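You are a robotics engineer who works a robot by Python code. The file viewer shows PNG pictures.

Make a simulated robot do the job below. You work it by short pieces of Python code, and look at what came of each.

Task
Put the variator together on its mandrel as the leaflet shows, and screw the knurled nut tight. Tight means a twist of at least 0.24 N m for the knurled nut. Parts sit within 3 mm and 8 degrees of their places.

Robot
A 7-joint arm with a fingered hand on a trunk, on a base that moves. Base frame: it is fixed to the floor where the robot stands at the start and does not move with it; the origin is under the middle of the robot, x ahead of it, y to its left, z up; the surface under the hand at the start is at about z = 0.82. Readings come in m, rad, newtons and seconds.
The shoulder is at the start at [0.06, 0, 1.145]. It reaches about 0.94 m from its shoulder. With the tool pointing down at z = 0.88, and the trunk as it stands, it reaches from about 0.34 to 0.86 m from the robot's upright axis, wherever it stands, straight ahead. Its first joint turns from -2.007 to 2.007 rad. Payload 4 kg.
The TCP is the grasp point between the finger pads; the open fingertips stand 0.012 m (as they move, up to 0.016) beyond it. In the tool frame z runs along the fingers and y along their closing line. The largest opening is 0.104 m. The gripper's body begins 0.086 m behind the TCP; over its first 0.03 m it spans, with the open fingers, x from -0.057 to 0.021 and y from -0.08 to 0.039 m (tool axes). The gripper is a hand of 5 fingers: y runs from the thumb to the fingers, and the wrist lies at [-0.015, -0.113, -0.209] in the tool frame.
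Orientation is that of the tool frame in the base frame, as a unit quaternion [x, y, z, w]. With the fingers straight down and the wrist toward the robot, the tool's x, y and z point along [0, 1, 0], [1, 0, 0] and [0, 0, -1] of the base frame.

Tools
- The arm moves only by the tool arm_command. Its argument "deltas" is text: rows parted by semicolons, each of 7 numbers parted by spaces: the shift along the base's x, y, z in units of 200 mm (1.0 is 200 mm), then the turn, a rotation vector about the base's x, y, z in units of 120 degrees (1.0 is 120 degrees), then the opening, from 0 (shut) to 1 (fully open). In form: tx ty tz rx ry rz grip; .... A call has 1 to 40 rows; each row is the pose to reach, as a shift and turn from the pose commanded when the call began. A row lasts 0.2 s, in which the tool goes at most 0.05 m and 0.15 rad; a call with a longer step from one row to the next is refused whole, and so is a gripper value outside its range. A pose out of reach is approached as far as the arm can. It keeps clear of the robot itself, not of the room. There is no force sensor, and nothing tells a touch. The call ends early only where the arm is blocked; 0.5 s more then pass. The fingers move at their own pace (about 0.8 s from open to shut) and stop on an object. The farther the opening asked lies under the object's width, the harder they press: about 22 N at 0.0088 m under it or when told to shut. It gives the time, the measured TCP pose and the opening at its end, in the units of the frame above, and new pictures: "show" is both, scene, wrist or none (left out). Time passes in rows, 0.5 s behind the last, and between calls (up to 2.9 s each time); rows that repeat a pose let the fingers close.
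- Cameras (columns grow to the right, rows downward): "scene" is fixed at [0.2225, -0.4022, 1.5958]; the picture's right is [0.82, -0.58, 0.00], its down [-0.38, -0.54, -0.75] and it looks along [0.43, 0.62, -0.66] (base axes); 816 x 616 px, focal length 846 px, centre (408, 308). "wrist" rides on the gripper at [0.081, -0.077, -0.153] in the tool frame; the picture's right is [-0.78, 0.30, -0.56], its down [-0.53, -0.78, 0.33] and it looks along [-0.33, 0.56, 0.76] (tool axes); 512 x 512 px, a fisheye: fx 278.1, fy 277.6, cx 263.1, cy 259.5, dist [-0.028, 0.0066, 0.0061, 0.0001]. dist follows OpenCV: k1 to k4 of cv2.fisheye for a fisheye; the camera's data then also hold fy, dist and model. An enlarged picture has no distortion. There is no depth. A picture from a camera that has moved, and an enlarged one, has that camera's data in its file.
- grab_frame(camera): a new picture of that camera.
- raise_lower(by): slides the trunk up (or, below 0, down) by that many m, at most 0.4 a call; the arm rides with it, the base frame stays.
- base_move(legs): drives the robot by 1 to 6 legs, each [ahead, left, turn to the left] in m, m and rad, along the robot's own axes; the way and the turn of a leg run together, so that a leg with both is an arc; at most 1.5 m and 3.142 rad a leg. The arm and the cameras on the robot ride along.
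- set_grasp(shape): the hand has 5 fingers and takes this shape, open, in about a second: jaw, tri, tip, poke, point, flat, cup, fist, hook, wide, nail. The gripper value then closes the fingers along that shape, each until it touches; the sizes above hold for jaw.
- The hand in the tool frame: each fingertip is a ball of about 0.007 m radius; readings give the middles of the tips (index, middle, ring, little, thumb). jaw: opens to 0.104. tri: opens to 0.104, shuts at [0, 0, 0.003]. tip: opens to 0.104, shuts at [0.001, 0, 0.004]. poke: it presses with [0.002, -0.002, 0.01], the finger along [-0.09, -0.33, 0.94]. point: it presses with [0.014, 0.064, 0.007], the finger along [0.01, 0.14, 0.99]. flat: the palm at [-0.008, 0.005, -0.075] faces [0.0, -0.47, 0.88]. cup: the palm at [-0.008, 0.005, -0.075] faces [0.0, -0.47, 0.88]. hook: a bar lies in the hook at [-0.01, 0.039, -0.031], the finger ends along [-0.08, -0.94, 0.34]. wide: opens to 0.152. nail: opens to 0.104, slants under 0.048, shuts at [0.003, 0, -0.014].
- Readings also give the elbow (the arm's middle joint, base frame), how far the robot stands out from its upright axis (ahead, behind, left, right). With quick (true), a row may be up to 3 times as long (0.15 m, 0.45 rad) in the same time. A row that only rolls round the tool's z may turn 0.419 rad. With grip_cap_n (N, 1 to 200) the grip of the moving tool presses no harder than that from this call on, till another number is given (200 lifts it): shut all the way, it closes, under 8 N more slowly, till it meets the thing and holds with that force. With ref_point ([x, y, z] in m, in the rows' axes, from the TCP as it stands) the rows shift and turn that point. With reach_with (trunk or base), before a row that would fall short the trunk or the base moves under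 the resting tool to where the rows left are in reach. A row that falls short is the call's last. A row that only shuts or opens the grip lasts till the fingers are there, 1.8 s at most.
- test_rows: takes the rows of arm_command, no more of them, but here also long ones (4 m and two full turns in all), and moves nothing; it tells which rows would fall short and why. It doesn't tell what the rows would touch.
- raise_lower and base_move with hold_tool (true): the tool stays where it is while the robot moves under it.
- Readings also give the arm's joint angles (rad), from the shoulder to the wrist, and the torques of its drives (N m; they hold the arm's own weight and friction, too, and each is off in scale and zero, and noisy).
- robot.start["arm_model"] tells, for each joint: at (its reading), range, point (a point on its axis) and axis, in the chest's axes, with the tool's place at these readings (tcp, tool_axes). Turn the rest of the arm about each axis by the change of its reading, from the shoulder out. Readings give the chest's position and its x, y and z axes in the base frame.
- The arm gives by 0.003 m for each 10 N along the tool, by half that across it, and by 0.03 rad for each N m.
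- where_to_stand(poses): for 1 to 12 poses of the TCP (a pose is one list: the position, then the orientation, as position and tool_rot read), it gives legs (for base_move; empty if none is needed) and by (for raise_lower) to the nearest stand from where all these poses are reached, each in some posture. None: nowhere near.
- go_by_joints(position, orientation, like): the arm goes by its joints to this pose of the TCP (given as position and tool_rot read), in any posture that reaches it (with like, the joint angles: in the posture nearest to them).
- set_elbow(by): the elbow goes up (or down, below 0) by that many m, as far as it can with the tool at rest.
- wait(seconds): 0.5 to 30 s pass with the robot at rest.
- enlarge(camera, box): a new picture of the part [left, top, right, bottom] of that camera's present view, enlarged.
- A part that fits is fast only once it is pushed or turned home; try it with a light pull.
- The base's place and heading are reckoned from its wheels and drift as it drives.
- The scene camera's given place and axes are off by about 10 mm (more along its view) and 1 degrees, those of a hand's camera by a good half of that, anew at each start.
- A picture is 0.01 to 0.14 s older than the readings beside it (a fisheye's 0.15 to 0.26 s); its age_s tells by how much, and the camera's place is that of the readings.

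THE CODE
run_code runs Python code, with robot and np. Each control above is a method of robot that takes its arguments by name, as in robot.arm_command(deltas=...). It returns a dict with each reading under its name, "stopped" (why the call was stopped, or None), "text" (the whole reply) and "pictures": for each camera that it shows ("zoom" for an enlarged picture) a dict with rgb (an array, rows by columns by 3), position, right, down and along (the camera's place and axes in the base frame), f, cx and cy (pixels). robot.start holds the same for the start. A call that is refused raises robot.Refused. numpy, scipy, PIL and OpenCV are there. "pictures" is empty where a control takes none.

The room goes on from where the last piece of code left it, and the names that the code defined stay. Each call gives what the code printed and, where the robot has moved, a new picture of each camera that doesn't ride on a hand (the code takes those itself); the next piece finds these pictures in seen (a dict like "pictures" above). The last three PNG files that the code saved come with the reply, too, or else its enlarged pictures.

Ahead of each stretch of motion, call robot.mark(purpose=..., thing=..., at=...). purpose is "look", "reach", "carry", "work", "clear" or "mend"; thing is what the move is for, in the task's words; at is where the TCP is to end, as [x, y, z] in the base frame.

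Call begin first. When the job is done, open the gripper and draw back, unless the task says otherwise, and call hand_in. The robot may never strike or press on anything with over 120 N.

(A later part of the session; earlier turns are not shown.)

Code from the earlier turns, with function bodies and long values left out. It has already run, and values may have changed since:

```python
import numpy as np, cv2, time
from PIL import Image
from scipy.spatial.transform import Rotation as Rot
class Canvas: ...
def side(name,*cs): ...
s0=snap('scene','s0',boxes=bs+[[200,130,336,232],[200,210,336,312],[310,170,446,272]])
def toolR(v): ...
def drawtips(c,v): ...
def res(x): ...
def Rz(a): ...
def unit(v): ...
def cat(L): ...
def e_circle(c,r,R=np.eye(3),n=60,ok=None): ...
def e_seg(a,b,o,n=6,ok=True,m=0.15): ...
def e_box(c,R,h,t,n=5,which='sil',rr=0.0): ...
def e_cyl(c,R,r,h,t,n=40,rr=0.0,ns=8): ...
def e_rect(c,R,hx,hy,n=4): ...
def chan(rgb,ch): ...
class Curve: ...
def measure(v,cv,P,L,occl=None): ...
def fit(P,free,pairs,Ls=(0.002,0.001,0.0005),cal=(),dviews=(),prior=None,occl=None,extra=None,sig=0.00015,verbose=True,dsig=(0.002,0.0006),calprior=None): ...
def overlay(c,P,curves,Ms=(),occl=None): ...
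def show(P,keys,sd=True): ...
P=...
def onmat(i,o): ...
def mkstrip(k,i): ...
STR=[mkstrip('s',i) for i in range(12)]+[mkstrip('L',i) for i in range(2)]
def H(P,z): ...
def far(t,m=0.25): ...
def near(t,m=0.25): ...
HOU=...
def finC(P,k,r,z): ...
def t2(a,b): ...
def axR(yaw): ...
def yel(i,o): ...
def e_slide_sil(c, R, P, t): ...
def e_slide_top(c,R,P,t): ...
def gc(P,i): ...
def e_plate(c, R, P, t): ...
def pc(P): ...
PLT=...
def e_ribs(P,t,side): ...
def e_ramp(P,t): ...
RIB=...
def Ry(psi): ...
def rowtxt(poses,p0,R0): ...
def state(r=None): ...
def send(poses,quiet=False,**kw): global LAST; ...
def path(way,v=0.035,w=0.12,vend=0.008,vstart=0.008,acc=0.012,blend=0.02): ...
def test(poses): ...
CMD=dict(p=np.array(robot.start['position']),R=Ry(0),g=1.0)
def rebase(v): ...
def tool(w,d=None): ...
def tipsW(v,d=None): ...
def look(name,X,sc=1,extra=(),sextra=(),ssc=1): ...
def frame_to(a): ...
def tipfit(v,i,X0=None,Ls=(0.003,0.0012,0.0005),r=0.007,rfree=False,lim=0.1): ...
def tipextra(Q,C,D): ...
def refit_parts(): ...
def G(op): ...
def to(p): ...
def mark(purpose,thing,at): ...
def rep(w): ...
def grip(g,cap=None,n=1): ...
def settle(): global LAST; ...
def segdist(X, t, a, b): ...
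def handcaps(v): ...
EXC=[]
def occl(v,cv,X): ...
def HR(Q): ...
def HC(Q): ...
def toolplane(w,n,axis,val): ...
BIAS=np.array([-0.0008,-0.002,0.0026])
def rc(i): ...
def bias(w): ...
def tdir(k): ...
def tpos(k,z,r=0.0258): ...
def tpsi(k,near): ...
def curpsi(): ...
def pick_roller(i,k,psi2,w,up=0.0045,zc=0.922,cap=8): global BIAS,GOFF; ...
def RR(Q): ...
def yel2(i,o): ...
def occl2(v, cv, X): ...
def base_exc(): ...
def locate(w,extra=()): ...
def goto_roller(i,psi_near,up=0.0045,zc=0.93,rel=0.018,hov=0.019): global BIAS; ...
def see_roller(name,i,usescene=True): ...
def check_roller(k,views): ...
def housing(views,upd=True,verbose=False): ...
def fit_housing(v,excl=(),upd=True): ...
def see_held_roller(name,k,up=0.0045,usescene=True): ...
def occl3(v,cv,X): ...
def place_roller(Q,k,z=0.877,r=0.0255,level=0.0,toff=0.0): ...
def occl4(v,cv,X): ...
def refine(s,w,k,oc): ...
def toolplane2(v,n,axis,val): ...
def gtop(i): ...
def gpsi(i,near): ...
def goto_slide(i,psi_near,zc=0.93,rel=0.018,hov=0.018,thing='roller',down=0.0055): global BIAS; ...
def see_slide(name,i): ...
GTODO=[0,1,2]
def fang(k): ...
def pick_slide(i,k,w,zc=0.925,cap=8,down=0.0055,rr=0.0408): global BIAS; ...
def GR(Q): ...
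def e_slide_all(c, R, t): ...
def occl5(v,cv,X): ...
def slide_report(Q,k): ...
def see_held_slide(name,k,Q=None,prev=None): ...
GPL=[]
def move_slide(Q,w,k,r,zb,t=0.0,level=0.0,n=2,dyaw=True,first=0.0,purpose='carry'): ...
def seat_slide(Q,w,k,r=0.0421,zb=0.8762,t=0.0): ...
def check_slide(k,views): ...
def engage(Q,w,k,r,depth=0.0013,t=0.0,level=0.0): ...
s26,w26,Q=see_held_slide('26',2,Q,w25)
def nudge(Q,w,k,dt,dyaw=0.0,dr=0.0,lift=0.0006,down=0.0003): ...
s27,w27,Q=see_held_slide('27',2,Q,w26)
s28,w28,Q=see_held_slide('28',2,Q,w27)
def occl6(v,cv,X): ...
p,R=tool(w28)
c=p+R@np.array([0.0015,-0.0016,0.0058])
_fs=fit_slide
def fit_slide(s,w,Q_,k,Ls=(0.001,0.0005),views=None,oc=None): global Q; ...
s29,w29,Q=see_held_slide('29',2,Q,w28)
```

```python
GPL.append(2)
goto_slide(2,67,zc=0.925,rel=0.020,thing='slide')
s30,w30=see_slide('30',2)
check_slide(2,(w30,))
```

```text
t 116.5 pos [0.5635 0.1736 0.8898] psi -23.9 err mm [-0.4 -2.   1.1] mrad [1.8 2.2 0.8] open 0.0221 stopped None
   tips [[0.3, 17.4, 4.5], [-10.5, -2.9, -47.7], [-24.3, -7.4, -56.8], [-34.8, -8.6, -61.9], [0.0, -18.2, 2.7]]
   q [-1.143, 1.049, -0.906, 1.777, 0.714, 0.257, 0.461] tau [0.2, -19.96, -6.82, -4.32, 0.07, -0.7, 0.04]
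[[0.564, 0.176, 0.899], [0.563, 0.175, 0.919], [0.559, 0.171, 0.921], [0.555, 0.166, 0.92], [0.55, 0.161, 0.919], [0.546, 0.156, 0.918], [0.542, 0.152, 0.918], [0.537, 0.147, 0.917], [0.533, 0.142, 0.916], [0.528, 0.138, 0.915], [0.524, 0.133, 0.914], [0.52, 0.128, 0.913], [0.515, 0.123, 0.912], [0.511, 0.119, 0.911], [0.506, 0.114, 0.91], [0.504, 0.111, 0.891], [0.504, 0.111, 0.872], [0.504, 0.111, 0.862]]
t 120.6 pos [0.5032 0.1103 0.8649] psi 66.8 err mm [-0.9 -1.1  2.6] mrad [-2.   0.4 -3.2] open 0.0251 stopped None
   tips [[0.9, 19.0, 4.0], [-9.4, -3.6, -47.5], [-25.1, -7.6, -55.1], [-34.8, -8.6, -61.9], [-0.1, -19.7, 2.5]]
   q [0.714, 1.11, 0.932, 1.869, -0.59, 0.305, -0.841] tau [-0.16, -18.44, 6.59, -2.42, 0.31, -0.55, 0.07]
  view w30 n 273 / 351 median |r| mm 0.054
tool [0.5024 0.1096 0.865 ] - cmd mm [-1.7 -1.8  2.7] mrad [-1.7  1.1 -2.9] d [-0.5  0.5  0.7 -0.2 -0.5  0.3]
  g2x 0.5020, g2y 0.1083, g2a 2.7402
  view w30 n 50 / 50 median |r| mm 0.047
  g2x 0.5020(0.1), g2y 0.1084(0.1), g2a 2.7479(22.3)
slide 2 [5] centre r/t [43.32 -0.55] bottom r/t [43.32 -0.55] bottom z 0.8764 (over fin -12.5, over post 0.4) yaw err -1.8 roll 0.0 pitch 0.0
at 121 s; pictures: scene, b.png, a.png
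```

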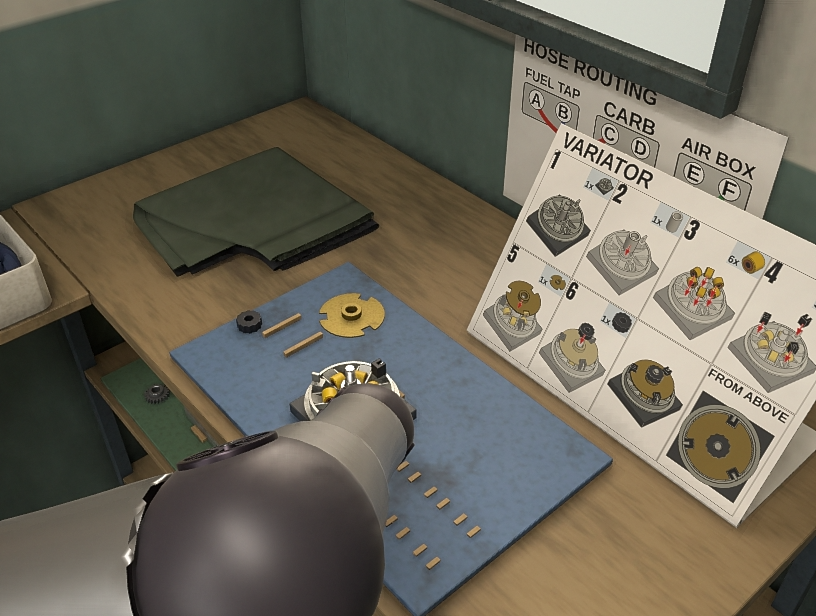

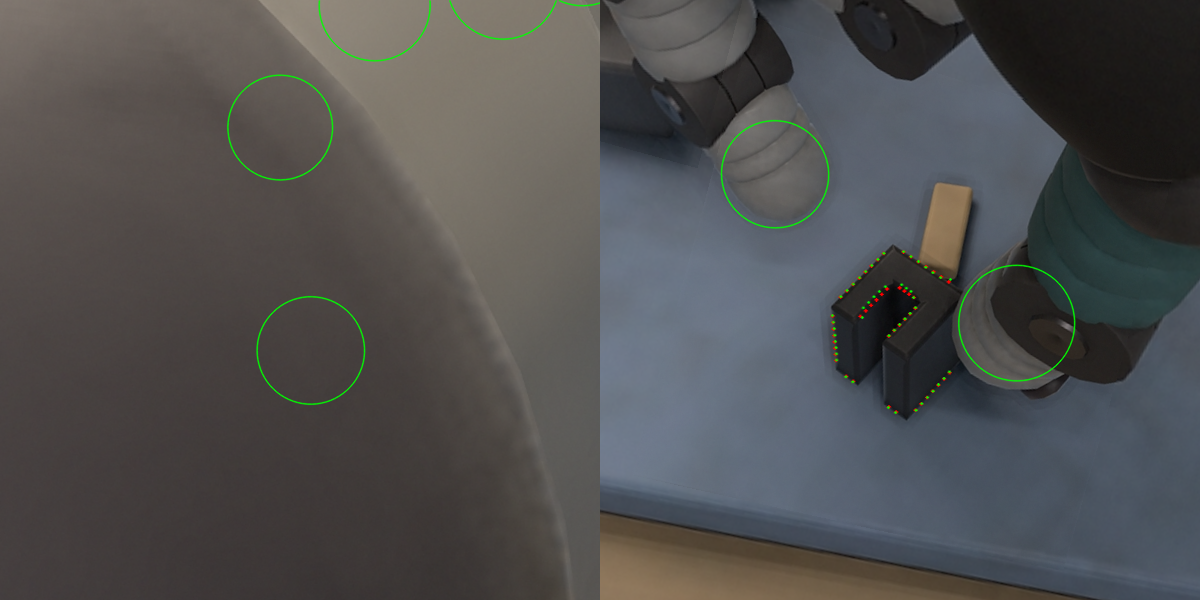

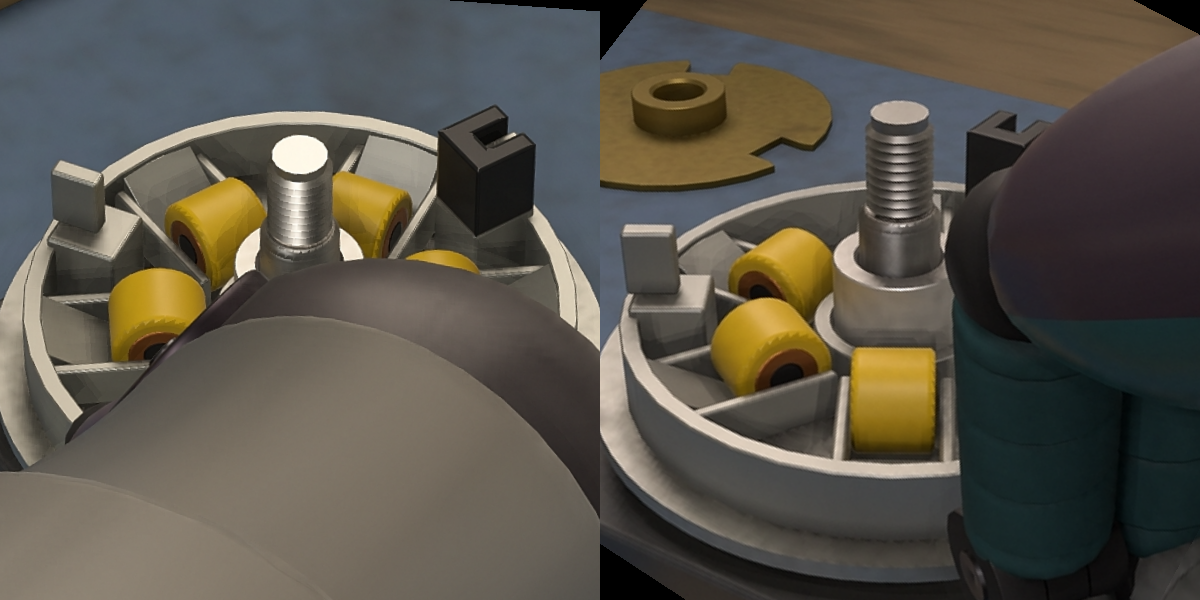

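```python
BH=np.array([-0.0008,-0.002,0.003])
pick_slide(2,1,w30,zc=0.924); GTODO.remove(2)
_f2=fit_slide
def fit_slide(s,w,Q_,k,Ls=(0.002,0.001,0.0005),views=None,oc=None): return _f2(s,w,Q_,k,Ls,views,oc)
s31,w31,Q=see_held_slide('31',1)
Qk=dict(Q); check_slide(2,(s31,)); check_slide(0,(s31,)); Q=Qk
```

```text
t 123.5 pos [0.5036 0.1093 0.8466] psi 67.4 err mm [-1.4 -1.9  1.9] mrad [-1.6  2.4 -0.7] open 0.0093 stopped None
   tips [[0.5, 10.9, 3.6], [-9.2, -3.6, -51.4], [-25.1, -6.9, -61.3], [-35.8, -7.5, -66.5], [0.7, -11.5, 3.9]]
   q [0.7, 1.15, 0.906, 1.85, -0.606, 0.29, -0.86] tau [0.25, -19.47, 6.91, -2.78, 0.38, -0.46, 0.08]
[[0.505, 0.111, 0.855], [0.505, 0.111, 0.875], [0.505, 0.111, 0.904], [0.513, 0.133, 0.918], [0.524, 0.16, 0.918], [0.535, 0.188, 0.919], [0.545, 0.215, 0.92], [0.554, 0.237, 0.921], [0.558, 0.249, 0.913], [0.559, 0.25, 0.905]]
t 126.1 pos [0.557  0.2483 0.9078] psi 33.8 err mm [-1.5 -1.2  2.9] mrad [0.1 4.5 1.1] open 0.0088 stopped None
   tips [[0.5, 10.9, 3.6], [-9.1, -1.9, -58.8], [-25.4, -4.2, -66.4], [-36.9, -5.1, -69.7], [0.7, -11.5, 3.9]]
   q [-0.227, 0.761, 0.22, 1.765, -0.194, 0.0, -0.056] tau [-0.14, -21.07, 1.1, -6.84, 0.31, -0.85, 0.1]
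  view w31 n 147 / 165 median |r| mm 0.099
tool [0.5572 0.2475 0.9066] - cmd mm [-1.3 -2.   1.8] mrad [-1.3  6.2 -0.7] d [ 0.2  1.2 -1.   1.  -0.4 -0.8]
  view s31 n 13 / 13 median |r| mm 0.086
  view w31 n 41 / 43 median |r| mm 0.074
  cx 0.5562(0.1), cy 0.2486(0.1), cz 0.9003(0.2), ya 2.2064(21.8), ta 0.0053(18.4), tb 0.0018(19.1)
centre r/t [41.7  -0.92] bottom r/t [41.69 -0.87] bottom z 0.8918 (over fin 2.9, over post 15.8) yaw err 0.7 roll 0.3 pitch 0.1
in tool [ 1.4 -0.2  6.3]
slide 2 [43, 16] centre r/t [42.07  0.24] bottom r/t [42.07  0.24] bottom z 0.8765 (over fin -12.5, over post 0.4) yaw err -0.2 roll 0.0 pitch 0.0
slide 0 [44, 16] centre r/t [41.82 -0.3 ] bottom r/t [41.82 -0.3 ] bottom z 0.8765 (over fin -12.5, over post 0.4) yaw err -1.3 roll 0.0 pitch 0.0
at 127 s; pictures: scene, b.png
```

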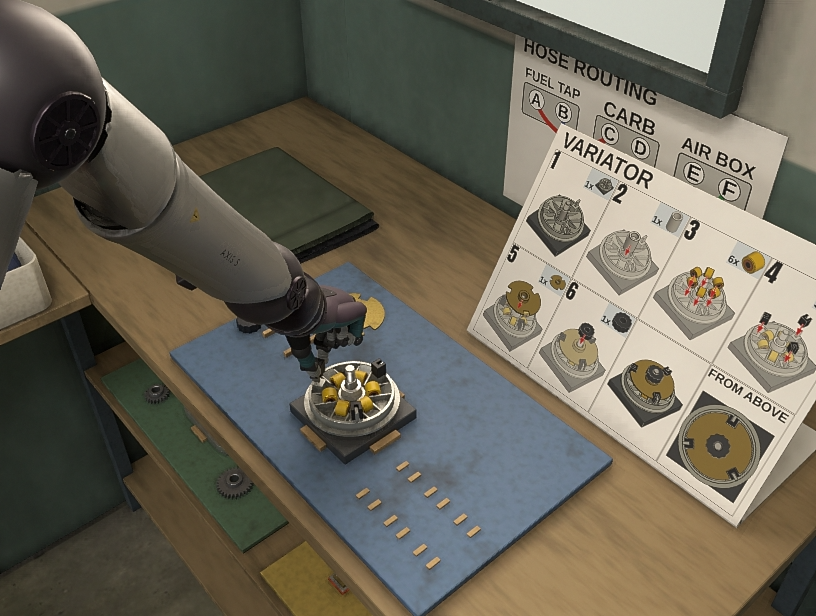

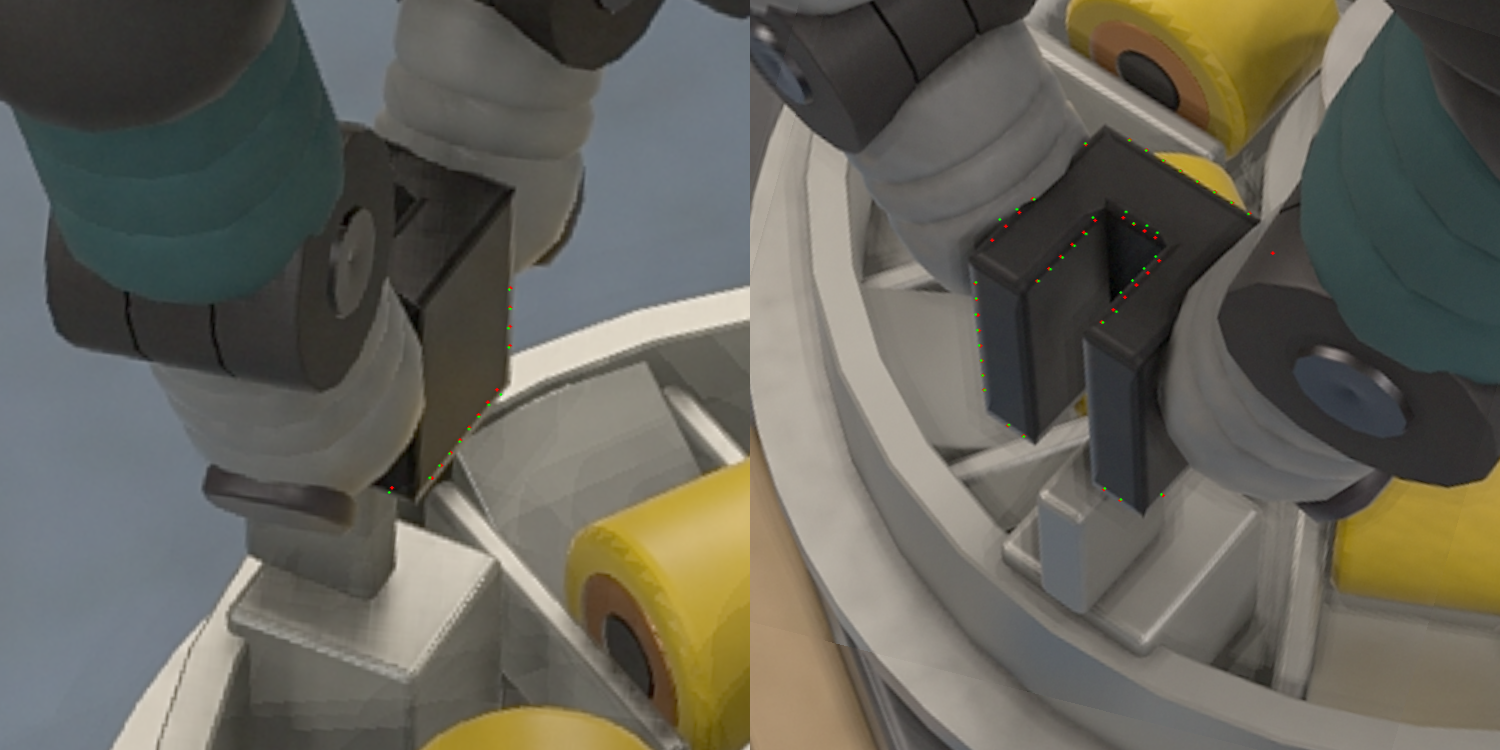

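```python
engage(Q,w31,1,0.0408,depth=0.0013,t=0.0001)
s32,w32,Q=see_held_slide('32',1,Q,w31)
```

```text
shift mm [-0.27 -1.29 -3.71]
t 127.5 pos [0.556  0.2458 0.9026] psi 33.8 err mm [-2.2 -2.4  1.4] mrad [0.1 4.5 1.1] open 0.0088 stopped None
   tips [[0.5, 10.9, 3.6], [-9.1, -1.9, -58.8], [-25.4, -4.2, -66.4], [-36.9, -5.1, -69.7], [0.7, -11.5, 3.9]]
   q [-0.225, 0.768, 0.218, 1.768, -0.195, -0.01, -0.058] tau [0.22, -20.97, 1.34, -6.74, 0.12, -0.85, 0.03]
  view w32 n 132 / 137 median |r| mm 0.102
tool [0.5568 0.2459 0.9026] - cmd mm [-1.4 -2.3  1.5] mrad [-0.5  5.2 -0.1] d [ 0.3  0.4 -0.4  0.6  0.   0.1]
by the hand: centre r/t [40.63  0.34] bottom r/t [40.61  0.37] bottom z 0.8878 (over fin -1.2, over post 11.8) yaw err 0.7 roll 0.2 pitch 0.1
  view s32 n 13 / 13 median |r| mm 0.043
  view w32 n 41 / 42 median |r| mm 0.063
  cx 0.5561(0.1), cy 0.2471(0.1), cz 0.8962(0.2), ya 2.2035(22.1), ta 0.0183(16.0), tb -0.0050(21.3)
centre r/t [40.52  0.09] bottom r/t [40.57  0.25] bottom z 0.8877 (over fin -1.3, over post 11.6) yaw err 0.5 roll 1.1 pitch -0.3
in tool [1.3 0.1 6.4]
at 128 s; pictures: scene, b.png
```

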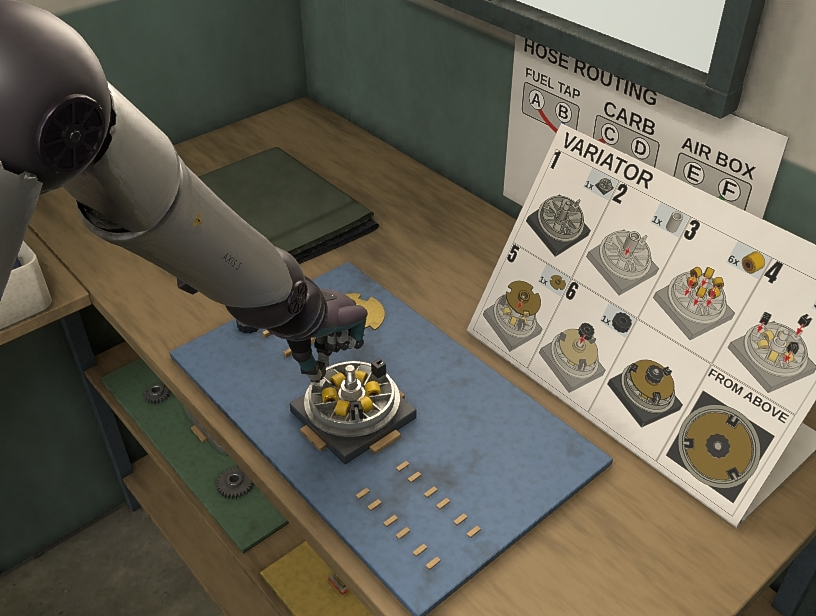

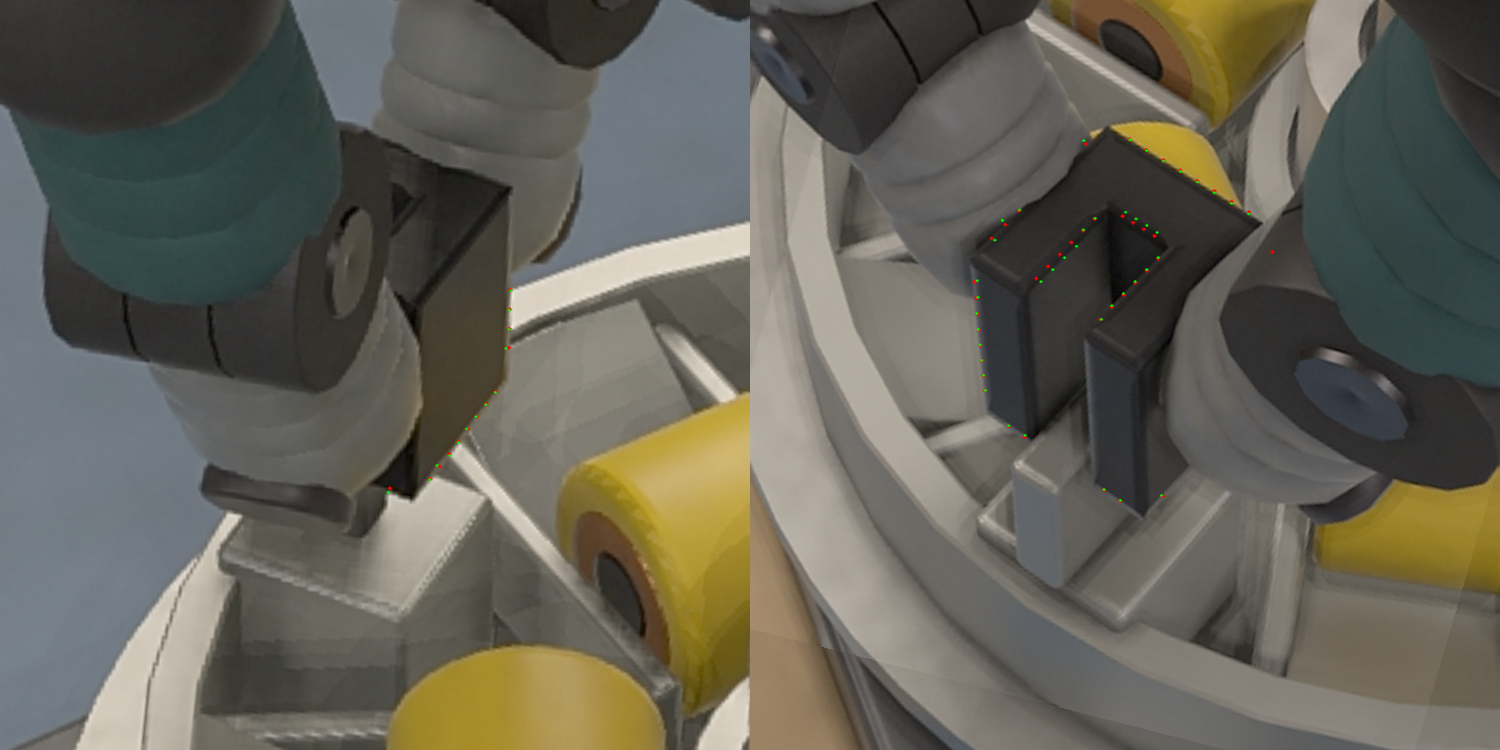

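```python
seat_slide(Q,w32,1,r=0.0423)
s33,w33,Q=see_held_slide('33',1,Q,w32)
```

```text
shift r t z 0.0017750210348003448 -9.311456373355299e-05 -0.011475137513997202
t 129.0 pos [0.5566 0.2468 0.8913] psi 33.8 err mm [-0.7 -2.9  1.6] mrad [0.1 4.5 1.1] open 0.0088 stopped None
   tips [[0.5, 10.9, 3.6], [-9.1, -1.9, -58.8], [-25.4, -4.2, -66.4], [-36.9, -5.1, -69.7], [0.7, -11.5, 3.9]]
   q [-0.241, 0.794, 0.202, 1.761, -0.192, -0.031, -0.058] tau [-0.72, -20.76, 2.15, -6.79, 0.33, -1.02, 0.09]
  view w33 n 80 / 85 median |r| mm 0.111
tool [0.5568 0.2475 0.8913] - cmd mm [-0.5 -2.2  1.6] mrad [-1.3  6.2 -1.7] d [-0.4  2.3 -1.6  1.1 -0.2 -0. ]
by the hand: centre r/t [41.8  -0.78] bottom r/t [41.84 -0.62] bottom z 0.8763 (over fin -12.6, over post 0.3) yaw err 0.4 roll 1.1 pitch -0.3
  view s33 n 14 / 14 median |r| mm 0.057
  view w33 n 44 / 45 median |r| mm 0.093
  cx 0.5555(0.1), cy 0.2483(0.1), cz 0.8851(0.2), ya 2.2088(20.6), ta 0.0274(17.4), tb 0.0021(19.3)
centre r/t [41.87 -0.17] bottom r/t [41.85  0.06] bottom z 0.8766 (over fin -12.3, over post 0.6) yaw err 0.8 roll 1.6 pitch 0.1
in tool [ 1.4 -0.6  6.1]
at 130 s; pictures: scene, b.png
```

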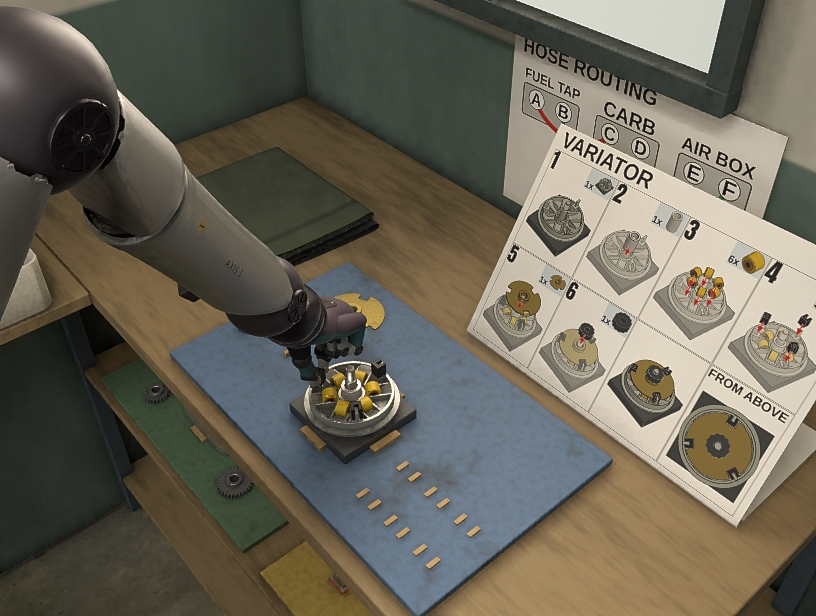

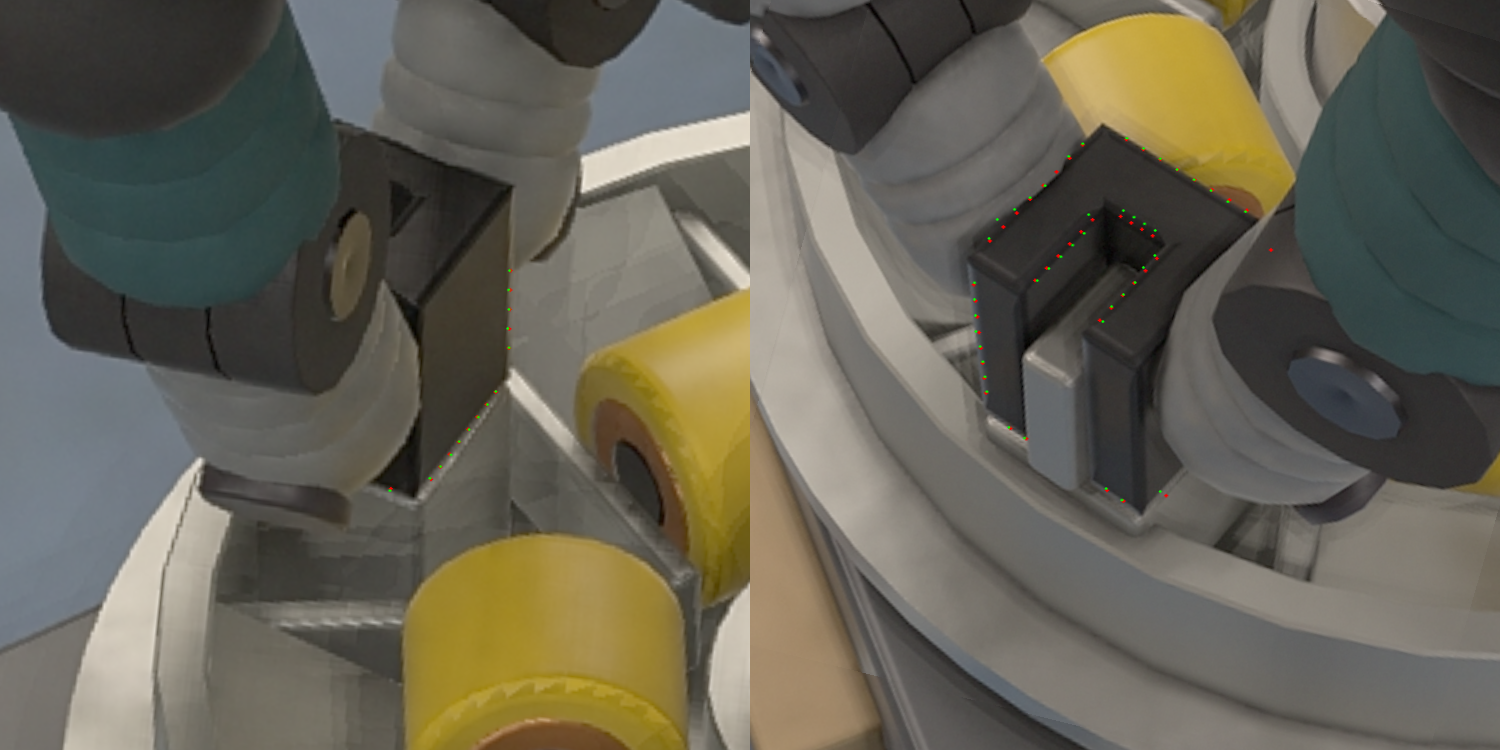

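```python
GPL.append(1)
mark('clear','slide',CMD['p']+BIAS+[0,0,0.04]); grip(G(0.020))
p0=CMD['p'].copy(); send(path([(p0+[0,0,0.012],CMD['R'],G(0.02)),(p0+[0.004,0.008,0.045],CMD['R'],G(0.03))],blend=0.008,vstart=0.006,vend=0.012),quiet=True)
hubtop=pc(P)+[0,0,P['p_hh']]
mark('reach','plate',hubtop+[0,0,0.003])
LAST=robot.set_grasp(shape='tri'); CMD['g']=1.0; state()
BIAS=np.array([-0.0005,-0.003,0.002]); R=Ry(1.4)
rows=path([(to(hubtop+[0,0,0.05]),R,G(0.042)),(to(hubtop+[0,0,0.02]),R,G(0.04))],blend=0.02,vend=0.005)
print([np.round(r[0],3).tolist() for r in rows]); send(rows); settle()
s34,w34=look('34',hubtop,extra=[list(H(P,0.87))+[1.6],[0.59,0.38,0.84,1.5]],sextra=[H(P,0.87)])
EXC[:]=base_exc()+[(finC(P,j,0.042,0.88),finC(P,j,0.042,0.888),0.0115) for j in GPL]
Ms=fit(P,[],[(w34,c) for c in HOU+STR+PLT],Ls=(0.003,0.0015,0.0006),dviews=[w34],dsig=(0.002,0.0015),occl=occl); rep(w34)
fr=['px','py','pa']; show(P,fr,False); Qp=dict(P); M2=fit(Qp,fr,[(v,c) for v in (s34,w34) for c in PLT],Ls=(0.001,0.0005),occl=occl); show(Qp,fr)
side('b.png',*[overlay(drawtips(Canvas(v,hubtop+[0,0,0.01],0.06,750),v),Qp,PLT,M2,occl) for v in (s34,w34)])
side('a.png',*[Canvas(v,H(P,0.875),0.055,600) for v in (s34,w34)])
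for k in range(3): check_slide(k,(s34,))
```

```text
t 130.9 pos [0.555  0.2476 0.8902] psi 33.8 err mm [-2.3 -2.1  0.5] mrad [0.1 4.5 1.1] open 0.0197 stopped None
   tips [[-0.2, 17.0, 4.0], [-7.9, -5.1, -50.0], [-25.7, -6.9, -59.3], [-36.3, -6.1, -64.1], [-0.8, -18.1, 3.3]]
   q [-0.243, 0.796, 0.202, 1.763, -0.192, -0.035, -0.056] tau [0.11, -21.76, 1.66, -7.22, 0.22, -0.73, 0.0]
t 133.0 pos [0.5605 0.2568 0.9354] psi 33.8 err mm [-0.8 -0.9  0.7] mrad [0.1 4.5 1.1] open 0.098 stopped None
   tips [[8.0, 57.3, 2.8], [-8.4, 52.8, 3.5], [-25.0, -6.7, -54.6], [-36.0, -7.9, -61.8], [-0.1, -59.6, 1.8]]
   q [-0.239, 0.705, 0.229, 1.744, -0.18, 0.075, -0.047] tau [0.27, -21.3, 1.69, -7.78, 0.18, -0.81, 0.06]
[[0.57, 0.267, 0.931], [0.586, 0.283, 0.925], [0.608, 0.305, 0.917], [0.63, 0.327, 0.909], [0.653, 0.35, 0.9], [0.673, 0.37, 0.89], [0.678, 0.375, 0.871], [0.678, 0.375, 0.861]]
t 135.3 pos [0.6761 0.3736 0.8625] psi 1.3 err mm [-1.9 -1.9  1.6] mrad [-2.9  2.8 -1.8] open 0.0393 stopped None
   tips [[8.9, 27.3, 3.6], [-9.7, 27.2, 4.3], [-25.0, -6.7, -54.6], [-36.0, -7.9, -61.8], [0.0, -28.0, 3.5]]
   q [-0.846, 1.251, -0.504, 0.977, 0.096, 0.457, 0.698] tau [-0.11, -28.6, -4.03, -7.67, -0.05, -0.65, 0.03]
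  view w34 n 458 / 521 median |r| mm 0.105
tool [0.6771 0.3731 0.8626] - cmd mm [-0.8 -2.3  1.7] mrad [-4.7  2.  -0.5] d [-0.5  0.1  0.8  0.7 -0.   0.1]
  px 0.6775, py 0.3725, pa -1.5457
  view s34 n 187 / 208 median |r| mm 0.128
  view w34 n 137 / 171 median |r| mm 0.081
  px 0.6774(0.0), py 0.3724(0.0), pa -1.5428(1.6)
slide 0 [44, 16] centre r/t [41.8 -0.3] bottom r/t [41.8 -0.3] bottom z 0.8765 (over fin -12.5, over post 0.4) yaw err -1.2 roll 0.0 pitch 0.0
slide 1 [44, 16] centre r/t [41.84 -0.12] bottom r/t [41.84 -0.12] bottom z 0.8765 (over fin -12.4, over post 0.5) yaw err 0.3 roll 0.0 pitch 0.0
slide 2 [44, 16] centre r/t [42.03  0.25] bottom r/t [42.03  0.25] bottom z 0.8765 (over fin -12.5, over post 0.4) yaw err -0.3 roll 0.0 pitch 0.0
at 136 s; pictures: scene, b.png, a.png
```

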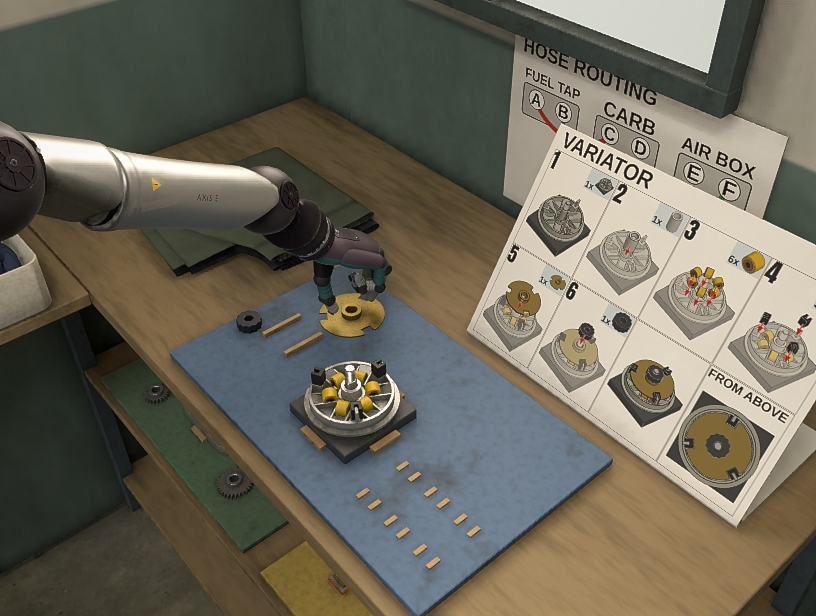

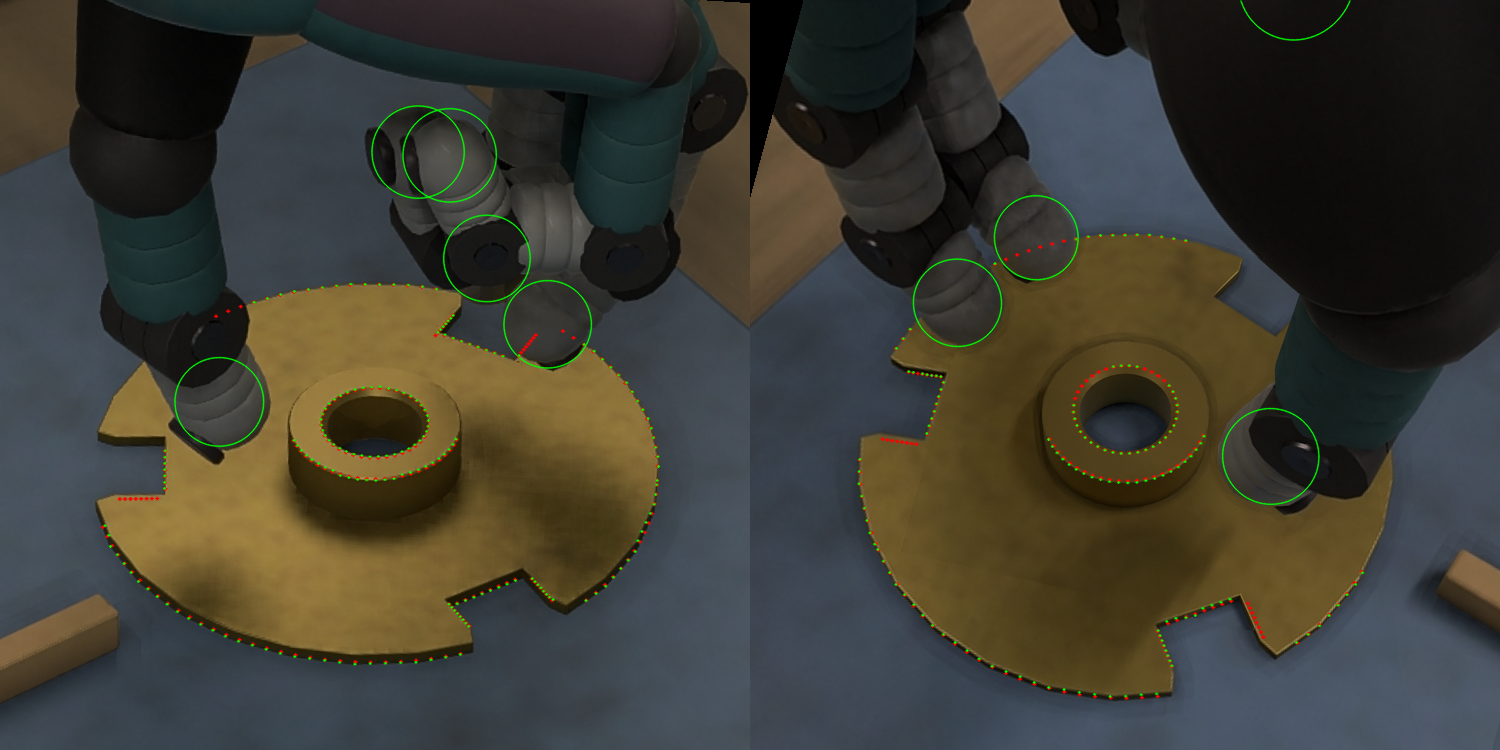

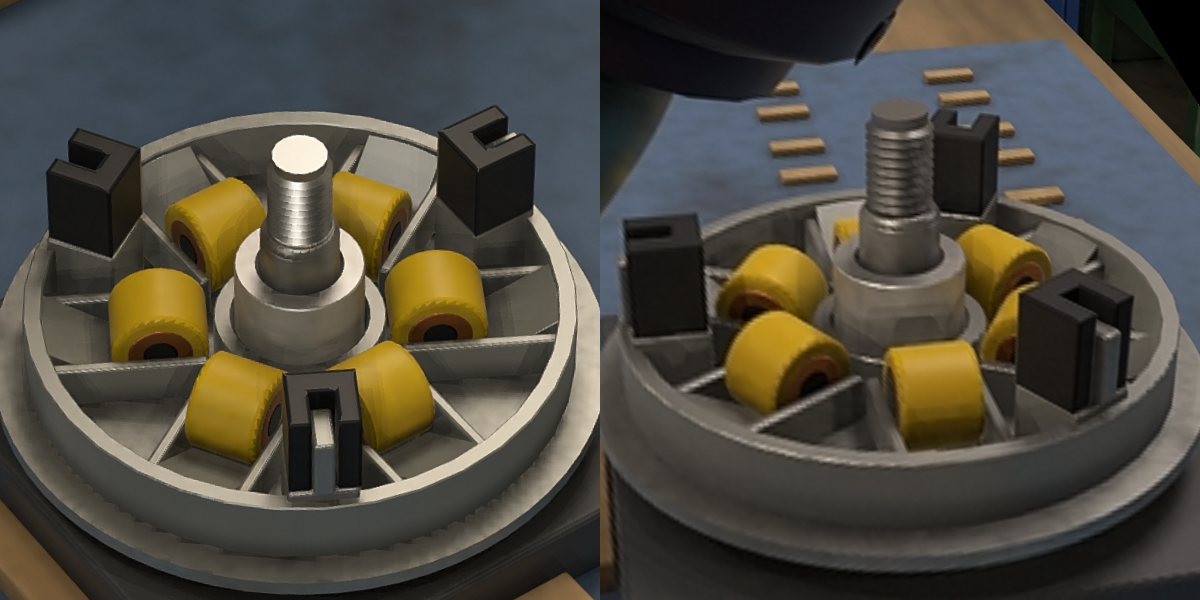

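```python
def e_plate(c,R,P,t):
    c=c+R[:,2]*P['p_t']; X,T,O,ok=e_circle(c,P['p_r'],R,120)
    Lc=(X-c)@R; a=np.degrees(np.arctan2(Lc[:,1],Lc[:,0])); ok=ok&(np.abs((a+60)%120-60)>13); L=[(X,T,O,ok)]
    for k in range(3):
        Qm=R@Rz(k*2*np.pi/3); nr,nw=P['p_nr'],P['p_nw']
        for a,b,o in (((nr,-nw),(nr,nw),Qm[:,0]),((nr,nw),(0.0425,nw),-Qm[:,1]),((nr,-nw),(0.0425,-nw),Qm[:,1])):
            L.append(e_seg(c+Qm@np.array([a[0],a[1],0]),c+Qm@np.array([b[0],b[1],0]),o,10))
    return cat(L)
PLT[0]=Curve('p_s',lambda P,t,v:e_plate(pc(P),Rz(P['pa']),P,t),'rb',-1,6)
P['p_nw']=0.0073; P['p_nr']=0.0344; P['p_t']=0.0025
fr='px py pa p_r p_t p_nr p_nw p_hh p_ri p_hr'.split(); EXC[:]=[]
M2=fit(P,fr,[(v,c) for v in (s0,s34,w34) for c in PLT],Ls=(0.0008,0.0005),occl=occl); show(P,fr)
Image.fromarray(overlay(Canvas(w34,hubtop,0.052,900),P,PLT,M2,occl).im).save('a.png')
BIAS=bias(w34); gp=np.array([P['px'],P['py'],P['mz']+P['p_t']+0.0111]); R=CMD['R'].copy(); print(gp)
mark('reach','plate',gp)
send(path([(to(gp),R,G(0.038))],vend=0.003,vstart=0.006,acc=0.006)+[(to(gp),R,G(0.038))])
grip(0.0,12); settle(); state()
s35,w35=look('35',hubtop,extra=[[0.59,0.38,0.84,1.5]])
Ms=fit(P,[],[(w35,c) for c in STR],Ls=(0.002,0.001,0.0006),dviews=[w35],dsig=(0.002,0.001),occl=occl); rep(w35)
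side('b.png',*[overlay(drawtips(Canvas(v,hubtop,0.05,750),v),P,PLT,(),occl) for v in (s35,w35)])
```

```text
view s0 n 248 / 248 median |r| mm 0.043
  view s34 n 211 / 223 median |r| mm 0.037
  view w34 n 165 / 182 median |r| mm 0.078
  px 0.6774(0.0), py 0.3725(0.0), pa -1.5564(0.9), p_r 0.0458(0.0), p_t 0.0018(0.0), p_nr 0.0340(0.0), p_nw 0.0072(0.0), p_hh 0.0107(0.1), p_ri 0.0087(0.0), p_hr 0.0138(0.1)
[0.67741832 0.37245497 0.84528784]
t 136.6 pos [0.6769 0.3742 0.8464] psi 1.3 err mm [-1.4 -0.6  2.8] mrad [-4.3  1.4 -1.8] open 0.0379 stopped None
   tips [[8.9, 26.4, 4.4], [-9.1, 26.6, 4.1], [-25.0, -6.7, -54.6], [-36.0, -7.9, -61.8], [0.0, -28.0, 3.5]]
   q [-0.841, 1.288, -0.504, 0.958, 0.098, 0.443, 0.709] tau [0.54, -27.01, -3.33, -7.69, 0.01, -0.4, -0.02]
t 137.4 pos [0.6766 0.3746 0.8469] psi 1.3 err mm [-1.7 -0.2  3.3] mrad [-2.9  2.8 -1.8] open 0.0201 stopped None
   tips [[9.3, 16.5, 3.6], [-8.6, 18.0, 4.1], [-25.0, -6.7, -54.6], [-36.0, -7.9, -61.8], [-0.6, -22.1, 4.1]]
   q [-0.84, 1.286, -0.503, 0.956, 0.098, 0.447, 0.707] tau [0.71, -26.14, -3.11, -5.78, -0.03, -0.44, 0.02]
t 137.9 pos [0.6773 0.3731 0.8453] psi 1.3 err mm [-1.  -1.7  1.7] mrad [-1.5  4.2 -1.8] open 0.0208 stopped None
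   tips [[9.2, 16.2, 3.6], [-9.9, 17.0, 2.6], [-24.7, -7.4, -58.1], [-36.5, -7.9, -63.9], [-0.1, -19.3, 4.0]]
   q [-0.841, 1.286, -0.503, 0.958, 0.098, 0.443, 0.707] tau [1.2, -26.82, -3.73, -6.69, -0.15, -0.43, -0.03]
  view w35 n 120 / 120 median |r| mm 0.024
tool [0.6779 0.3734 0.8462] - cmd mm [-0.4 -1.4  2.6] mrad [-2.5  4.9 -0.1] d [-0.3  0.3  1.   0.9 -0.2  0.6]
at 138 s; pictures: scene, a.png, b.png
```

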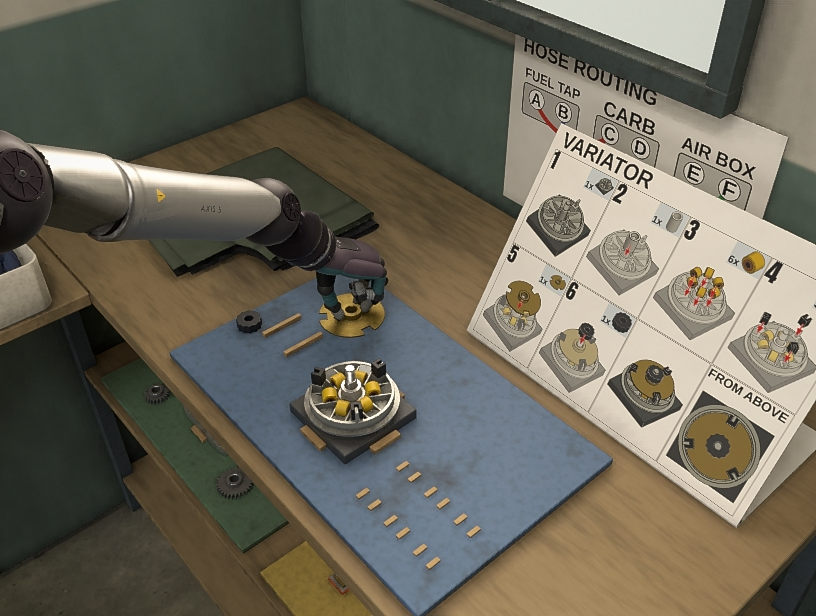

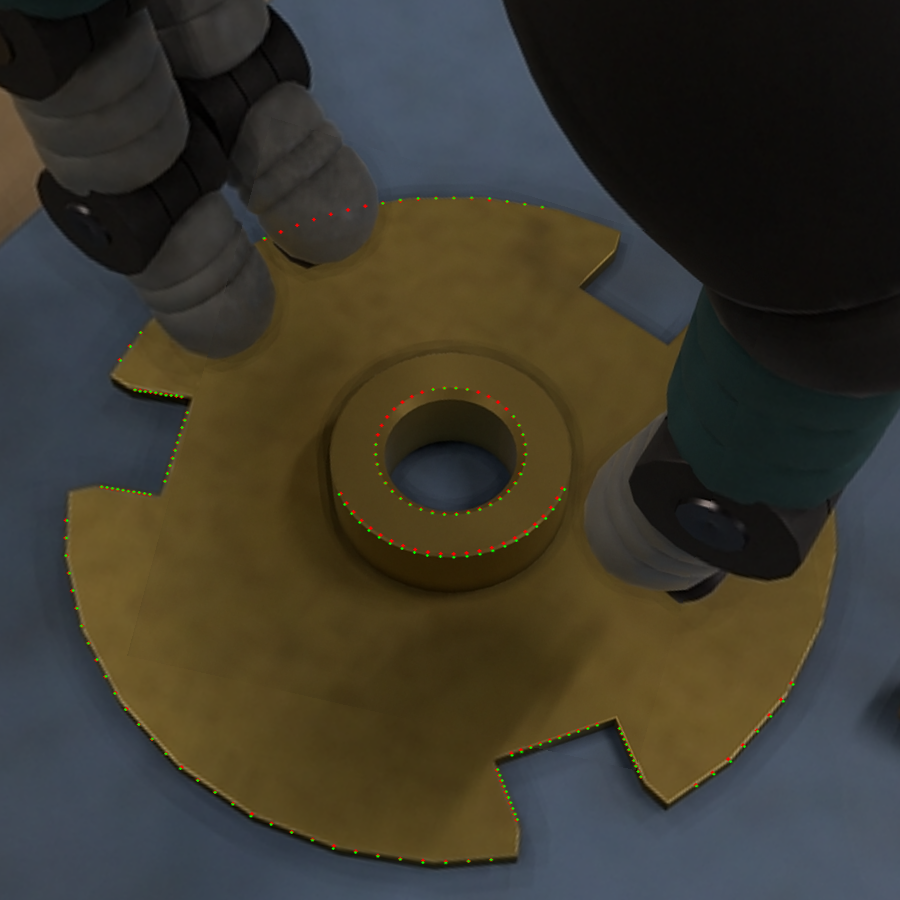

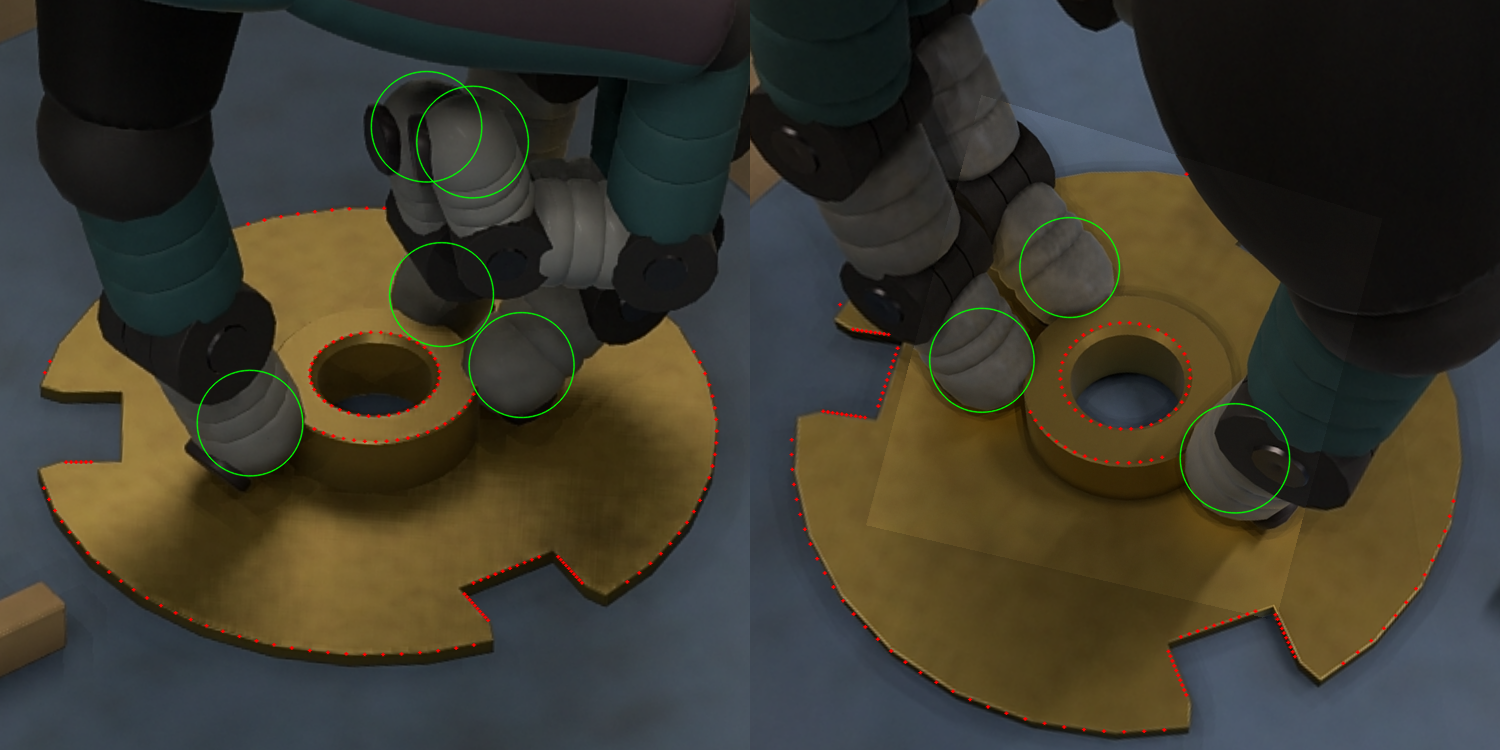

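```python
dpsi=(np.degrees(P['hyaw']-P['pa'])+60)%120-60; print(dpsi)
p,Rt=tool(w35); off=Rt.T@(pc(P)-p); print(off)
mark('carry','plate',H(P,0.898))
p0=CMD['p'].copy(); R=CMD['R'].copy()
r=send([(p0+[0,0,z],R,0) for z in (0.003,0.008,0.014)])
assert r['opening']>0.016
BIAS=np.array([-0.0007,-0.002,0.0022]); R2=Ry(curpsi()+dpsi); tg=H(P,P['man_z']+0.005)-R2@off
rows=path([(p0+[0,0,0.04],R,0),(to(0.45*tg+0.55*p+[0,0,0.052]),Ry(curpsi()+0.5*dpsi),0),(to(tg+[0,0,0.008]),R2,0),(to(tg),R2,0)],v=0.025,blend=0.016,vend=0.004,vstart=0.006,acc=0.007)
print([np.round(r[0],3).tolist() for r in rows]); send(rows); settle()
def PR(Q): return Rot.from_rotvec([Q['ta'],Q['tb'],0]).as_matrix()@Rz(Q['ya'])
HPL=[Curve('h_p',lambda Q,t,v:e_plate(HC(Q),PR(Q),P,t),'rb',-1,5),
     Curve('h_pi',lambda Q,t,v:e_circle(HC(Q)+PR(Q)[:,2]*P['p_hh'],P['p_ri'],PR(Q),n=40),'lum',1,3)]
def plate_report(Q):
    print('plate centre mm',((HC(Q)-H(P,0))[:2]*1e3).round(2),'underside z %.4f'%Q['cz'],'yaw err %.2f'%((np.degrees(Q['ya']-P['hyaw'])+60)%120-60),'tilt',np.degrees([Q['ta'],Q['tb']]).round(2))
def see_held_plate(name,off,yaw,Ls=(0.003,0.0015,0.0006),tilt=(0,0)):
    X=np.array(LAST['position'])-[0,0,0.01]
    ring=[list(X+Rz(fang(k))[:,0]*0.036) for k in range(3)]
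    s,w=look(name,X,extra=ring+[list(H(P,0.87))+[2.2],[0.59,0.38,0.84,1.6],[0.56,0.08,0.83,1.5]],sextra=[H(P,0.87)])
    p,Rt=tool(w); c=p+Rt@off; Q=dict(cx=c[0],cy=c[1],cz=c[2],ya=yaw,ta=tilt[0],tb=tilt[1])
    def oc(v,cv,Xs):
        m=occl(v,cv,Xs)
        if not cv.name.startswith('h_'):
            t=v.pose()[1]; Y=t+(Xs-t)*((Q['cz']-t[2])/(Xs[:,2]-t[2]))[:,None]; m|=(np.linalg.norm(Y[:,:2]-HC(Q)[:2],axis=1)<0.049)&(Xs[:,2]<Q['cz']+0.003)
        return m
    EXC[:]=base_exc()+[(finC(P,j,0.042,0.88),finC(P,j,0.042,0.888),0.0115) for j in GPL]
    M1=fit(P,[],[(w,c) for c in HOU+RIB+STR],Ls=(0.003,0.0015,0.0006),dviews=[w],dsig=(0.003,0.002),occl=oc); rep(w)
    M2=fit(Q,list(Q),[(v,cv) for v in (s,w) for cv in HPL],Ls=Ls,occl=oc); show(Q,list(Q)); plate_report(Q)
    p,Rt=tool(w); off2=Rt.T@(HC(Q)-p); print('in tool',(off2*1e3).round(1))
    side('b.png',*[overlay(Canvas(v,HC(Q)-[0,0,0.008],0.06,750,gamma=0.8),Q,HPL,M1+M2,oc) for v in (s,w)])
    return s,w,Q,off2
s36,w36,Q,off=see_held_plate('36',off,P['hyaw'])
```

```text
-25.094197345646904
[-0.0008823  -0.00040755  0.01375666]
t 139.1 pos [0.6766 0.3716 0.8592] psi 1.3 err mm [-1.7 -3.2  1.6] mrad [-2.9  2.8 -1.8] open 0.0193 stopped None
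   tips [[9.2, 16.2, 3.6], [-9.0, 16.9, 4.2], [-24.7, -4.8, -64.7], [-36.6, -5.4, -69.5], [-0.1, -19.3, 4.0]]
   q [-0.843, 1.258, -0.503, 0.977, 0.094, 0.452, 0.7] tau [0.36, -30.67, -4.57, -9.12, -0.09, -0.61, 0.04]
[[0.678, 0.375, 0.866], [0.677, 0.372, 0.881], [0.668, 0.359, 0.895], [0.658, 0.341, 0.907], [0.647, 0.324, 0.92], [0.636, 0.307, 0.931], [0.624, 0.287, 0.935], [0.612, 0.266, 0.935], [0.599, 0.246, 0.936], [0.589, 0.23, 0.936], [0.582, 0.219, 0.935], [0.581, 0.217, 0.929]]
t 142.1 pos [0.5799 0.2154 0.9308] psi -23.8 err mm [-1.4 -1.5  1.9] mrad [-5.5  1.2 -2.3] open 0.0003 stopped None
   tips [[9.5, 4.2, 4.5], [-9.2, 3.1, 3.9], [-25.2, -5.6, -65.9], [-37.3, -5.9, -71.0], [0.2, -1.7, 2.5]]
   q [-1.08, 0.929, -0.782, 1.637, 0.112, 0.396, 0.972] tau [-0.13, -20.4, -5.78, -6.77, -0.12, -0.29, 0.07]
  view w36 n 226 / 226 median |r| mm 0.08
tool [0.5815 0.2156 0.9307] - cmd mm [ 0.2 -1.3  1.9] mrad [-3.8  1.4 -0.7] d [ 1.8 -0.2  0.6  0.7  0.4 -0.3]
  view s36 n 14 / 139 median |r| mm 0.154
  view w36 n 30 / 107 median |r| mm 0.035
  cx 0.5792(0.1), cy 0.2133(0.3), cz 0.9153(0.3), ya 0.1047(4.4), ta 0.0086(12.2), tb 0.0494(8.0)
plate centre mm [-0.67 -0.95] underside z 0.9153 yaw err 0.27 tilt [0.49 2.83]
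in tool [-3.  -1.2 15.5]
at 143 s; pictures: scene, b.png
```

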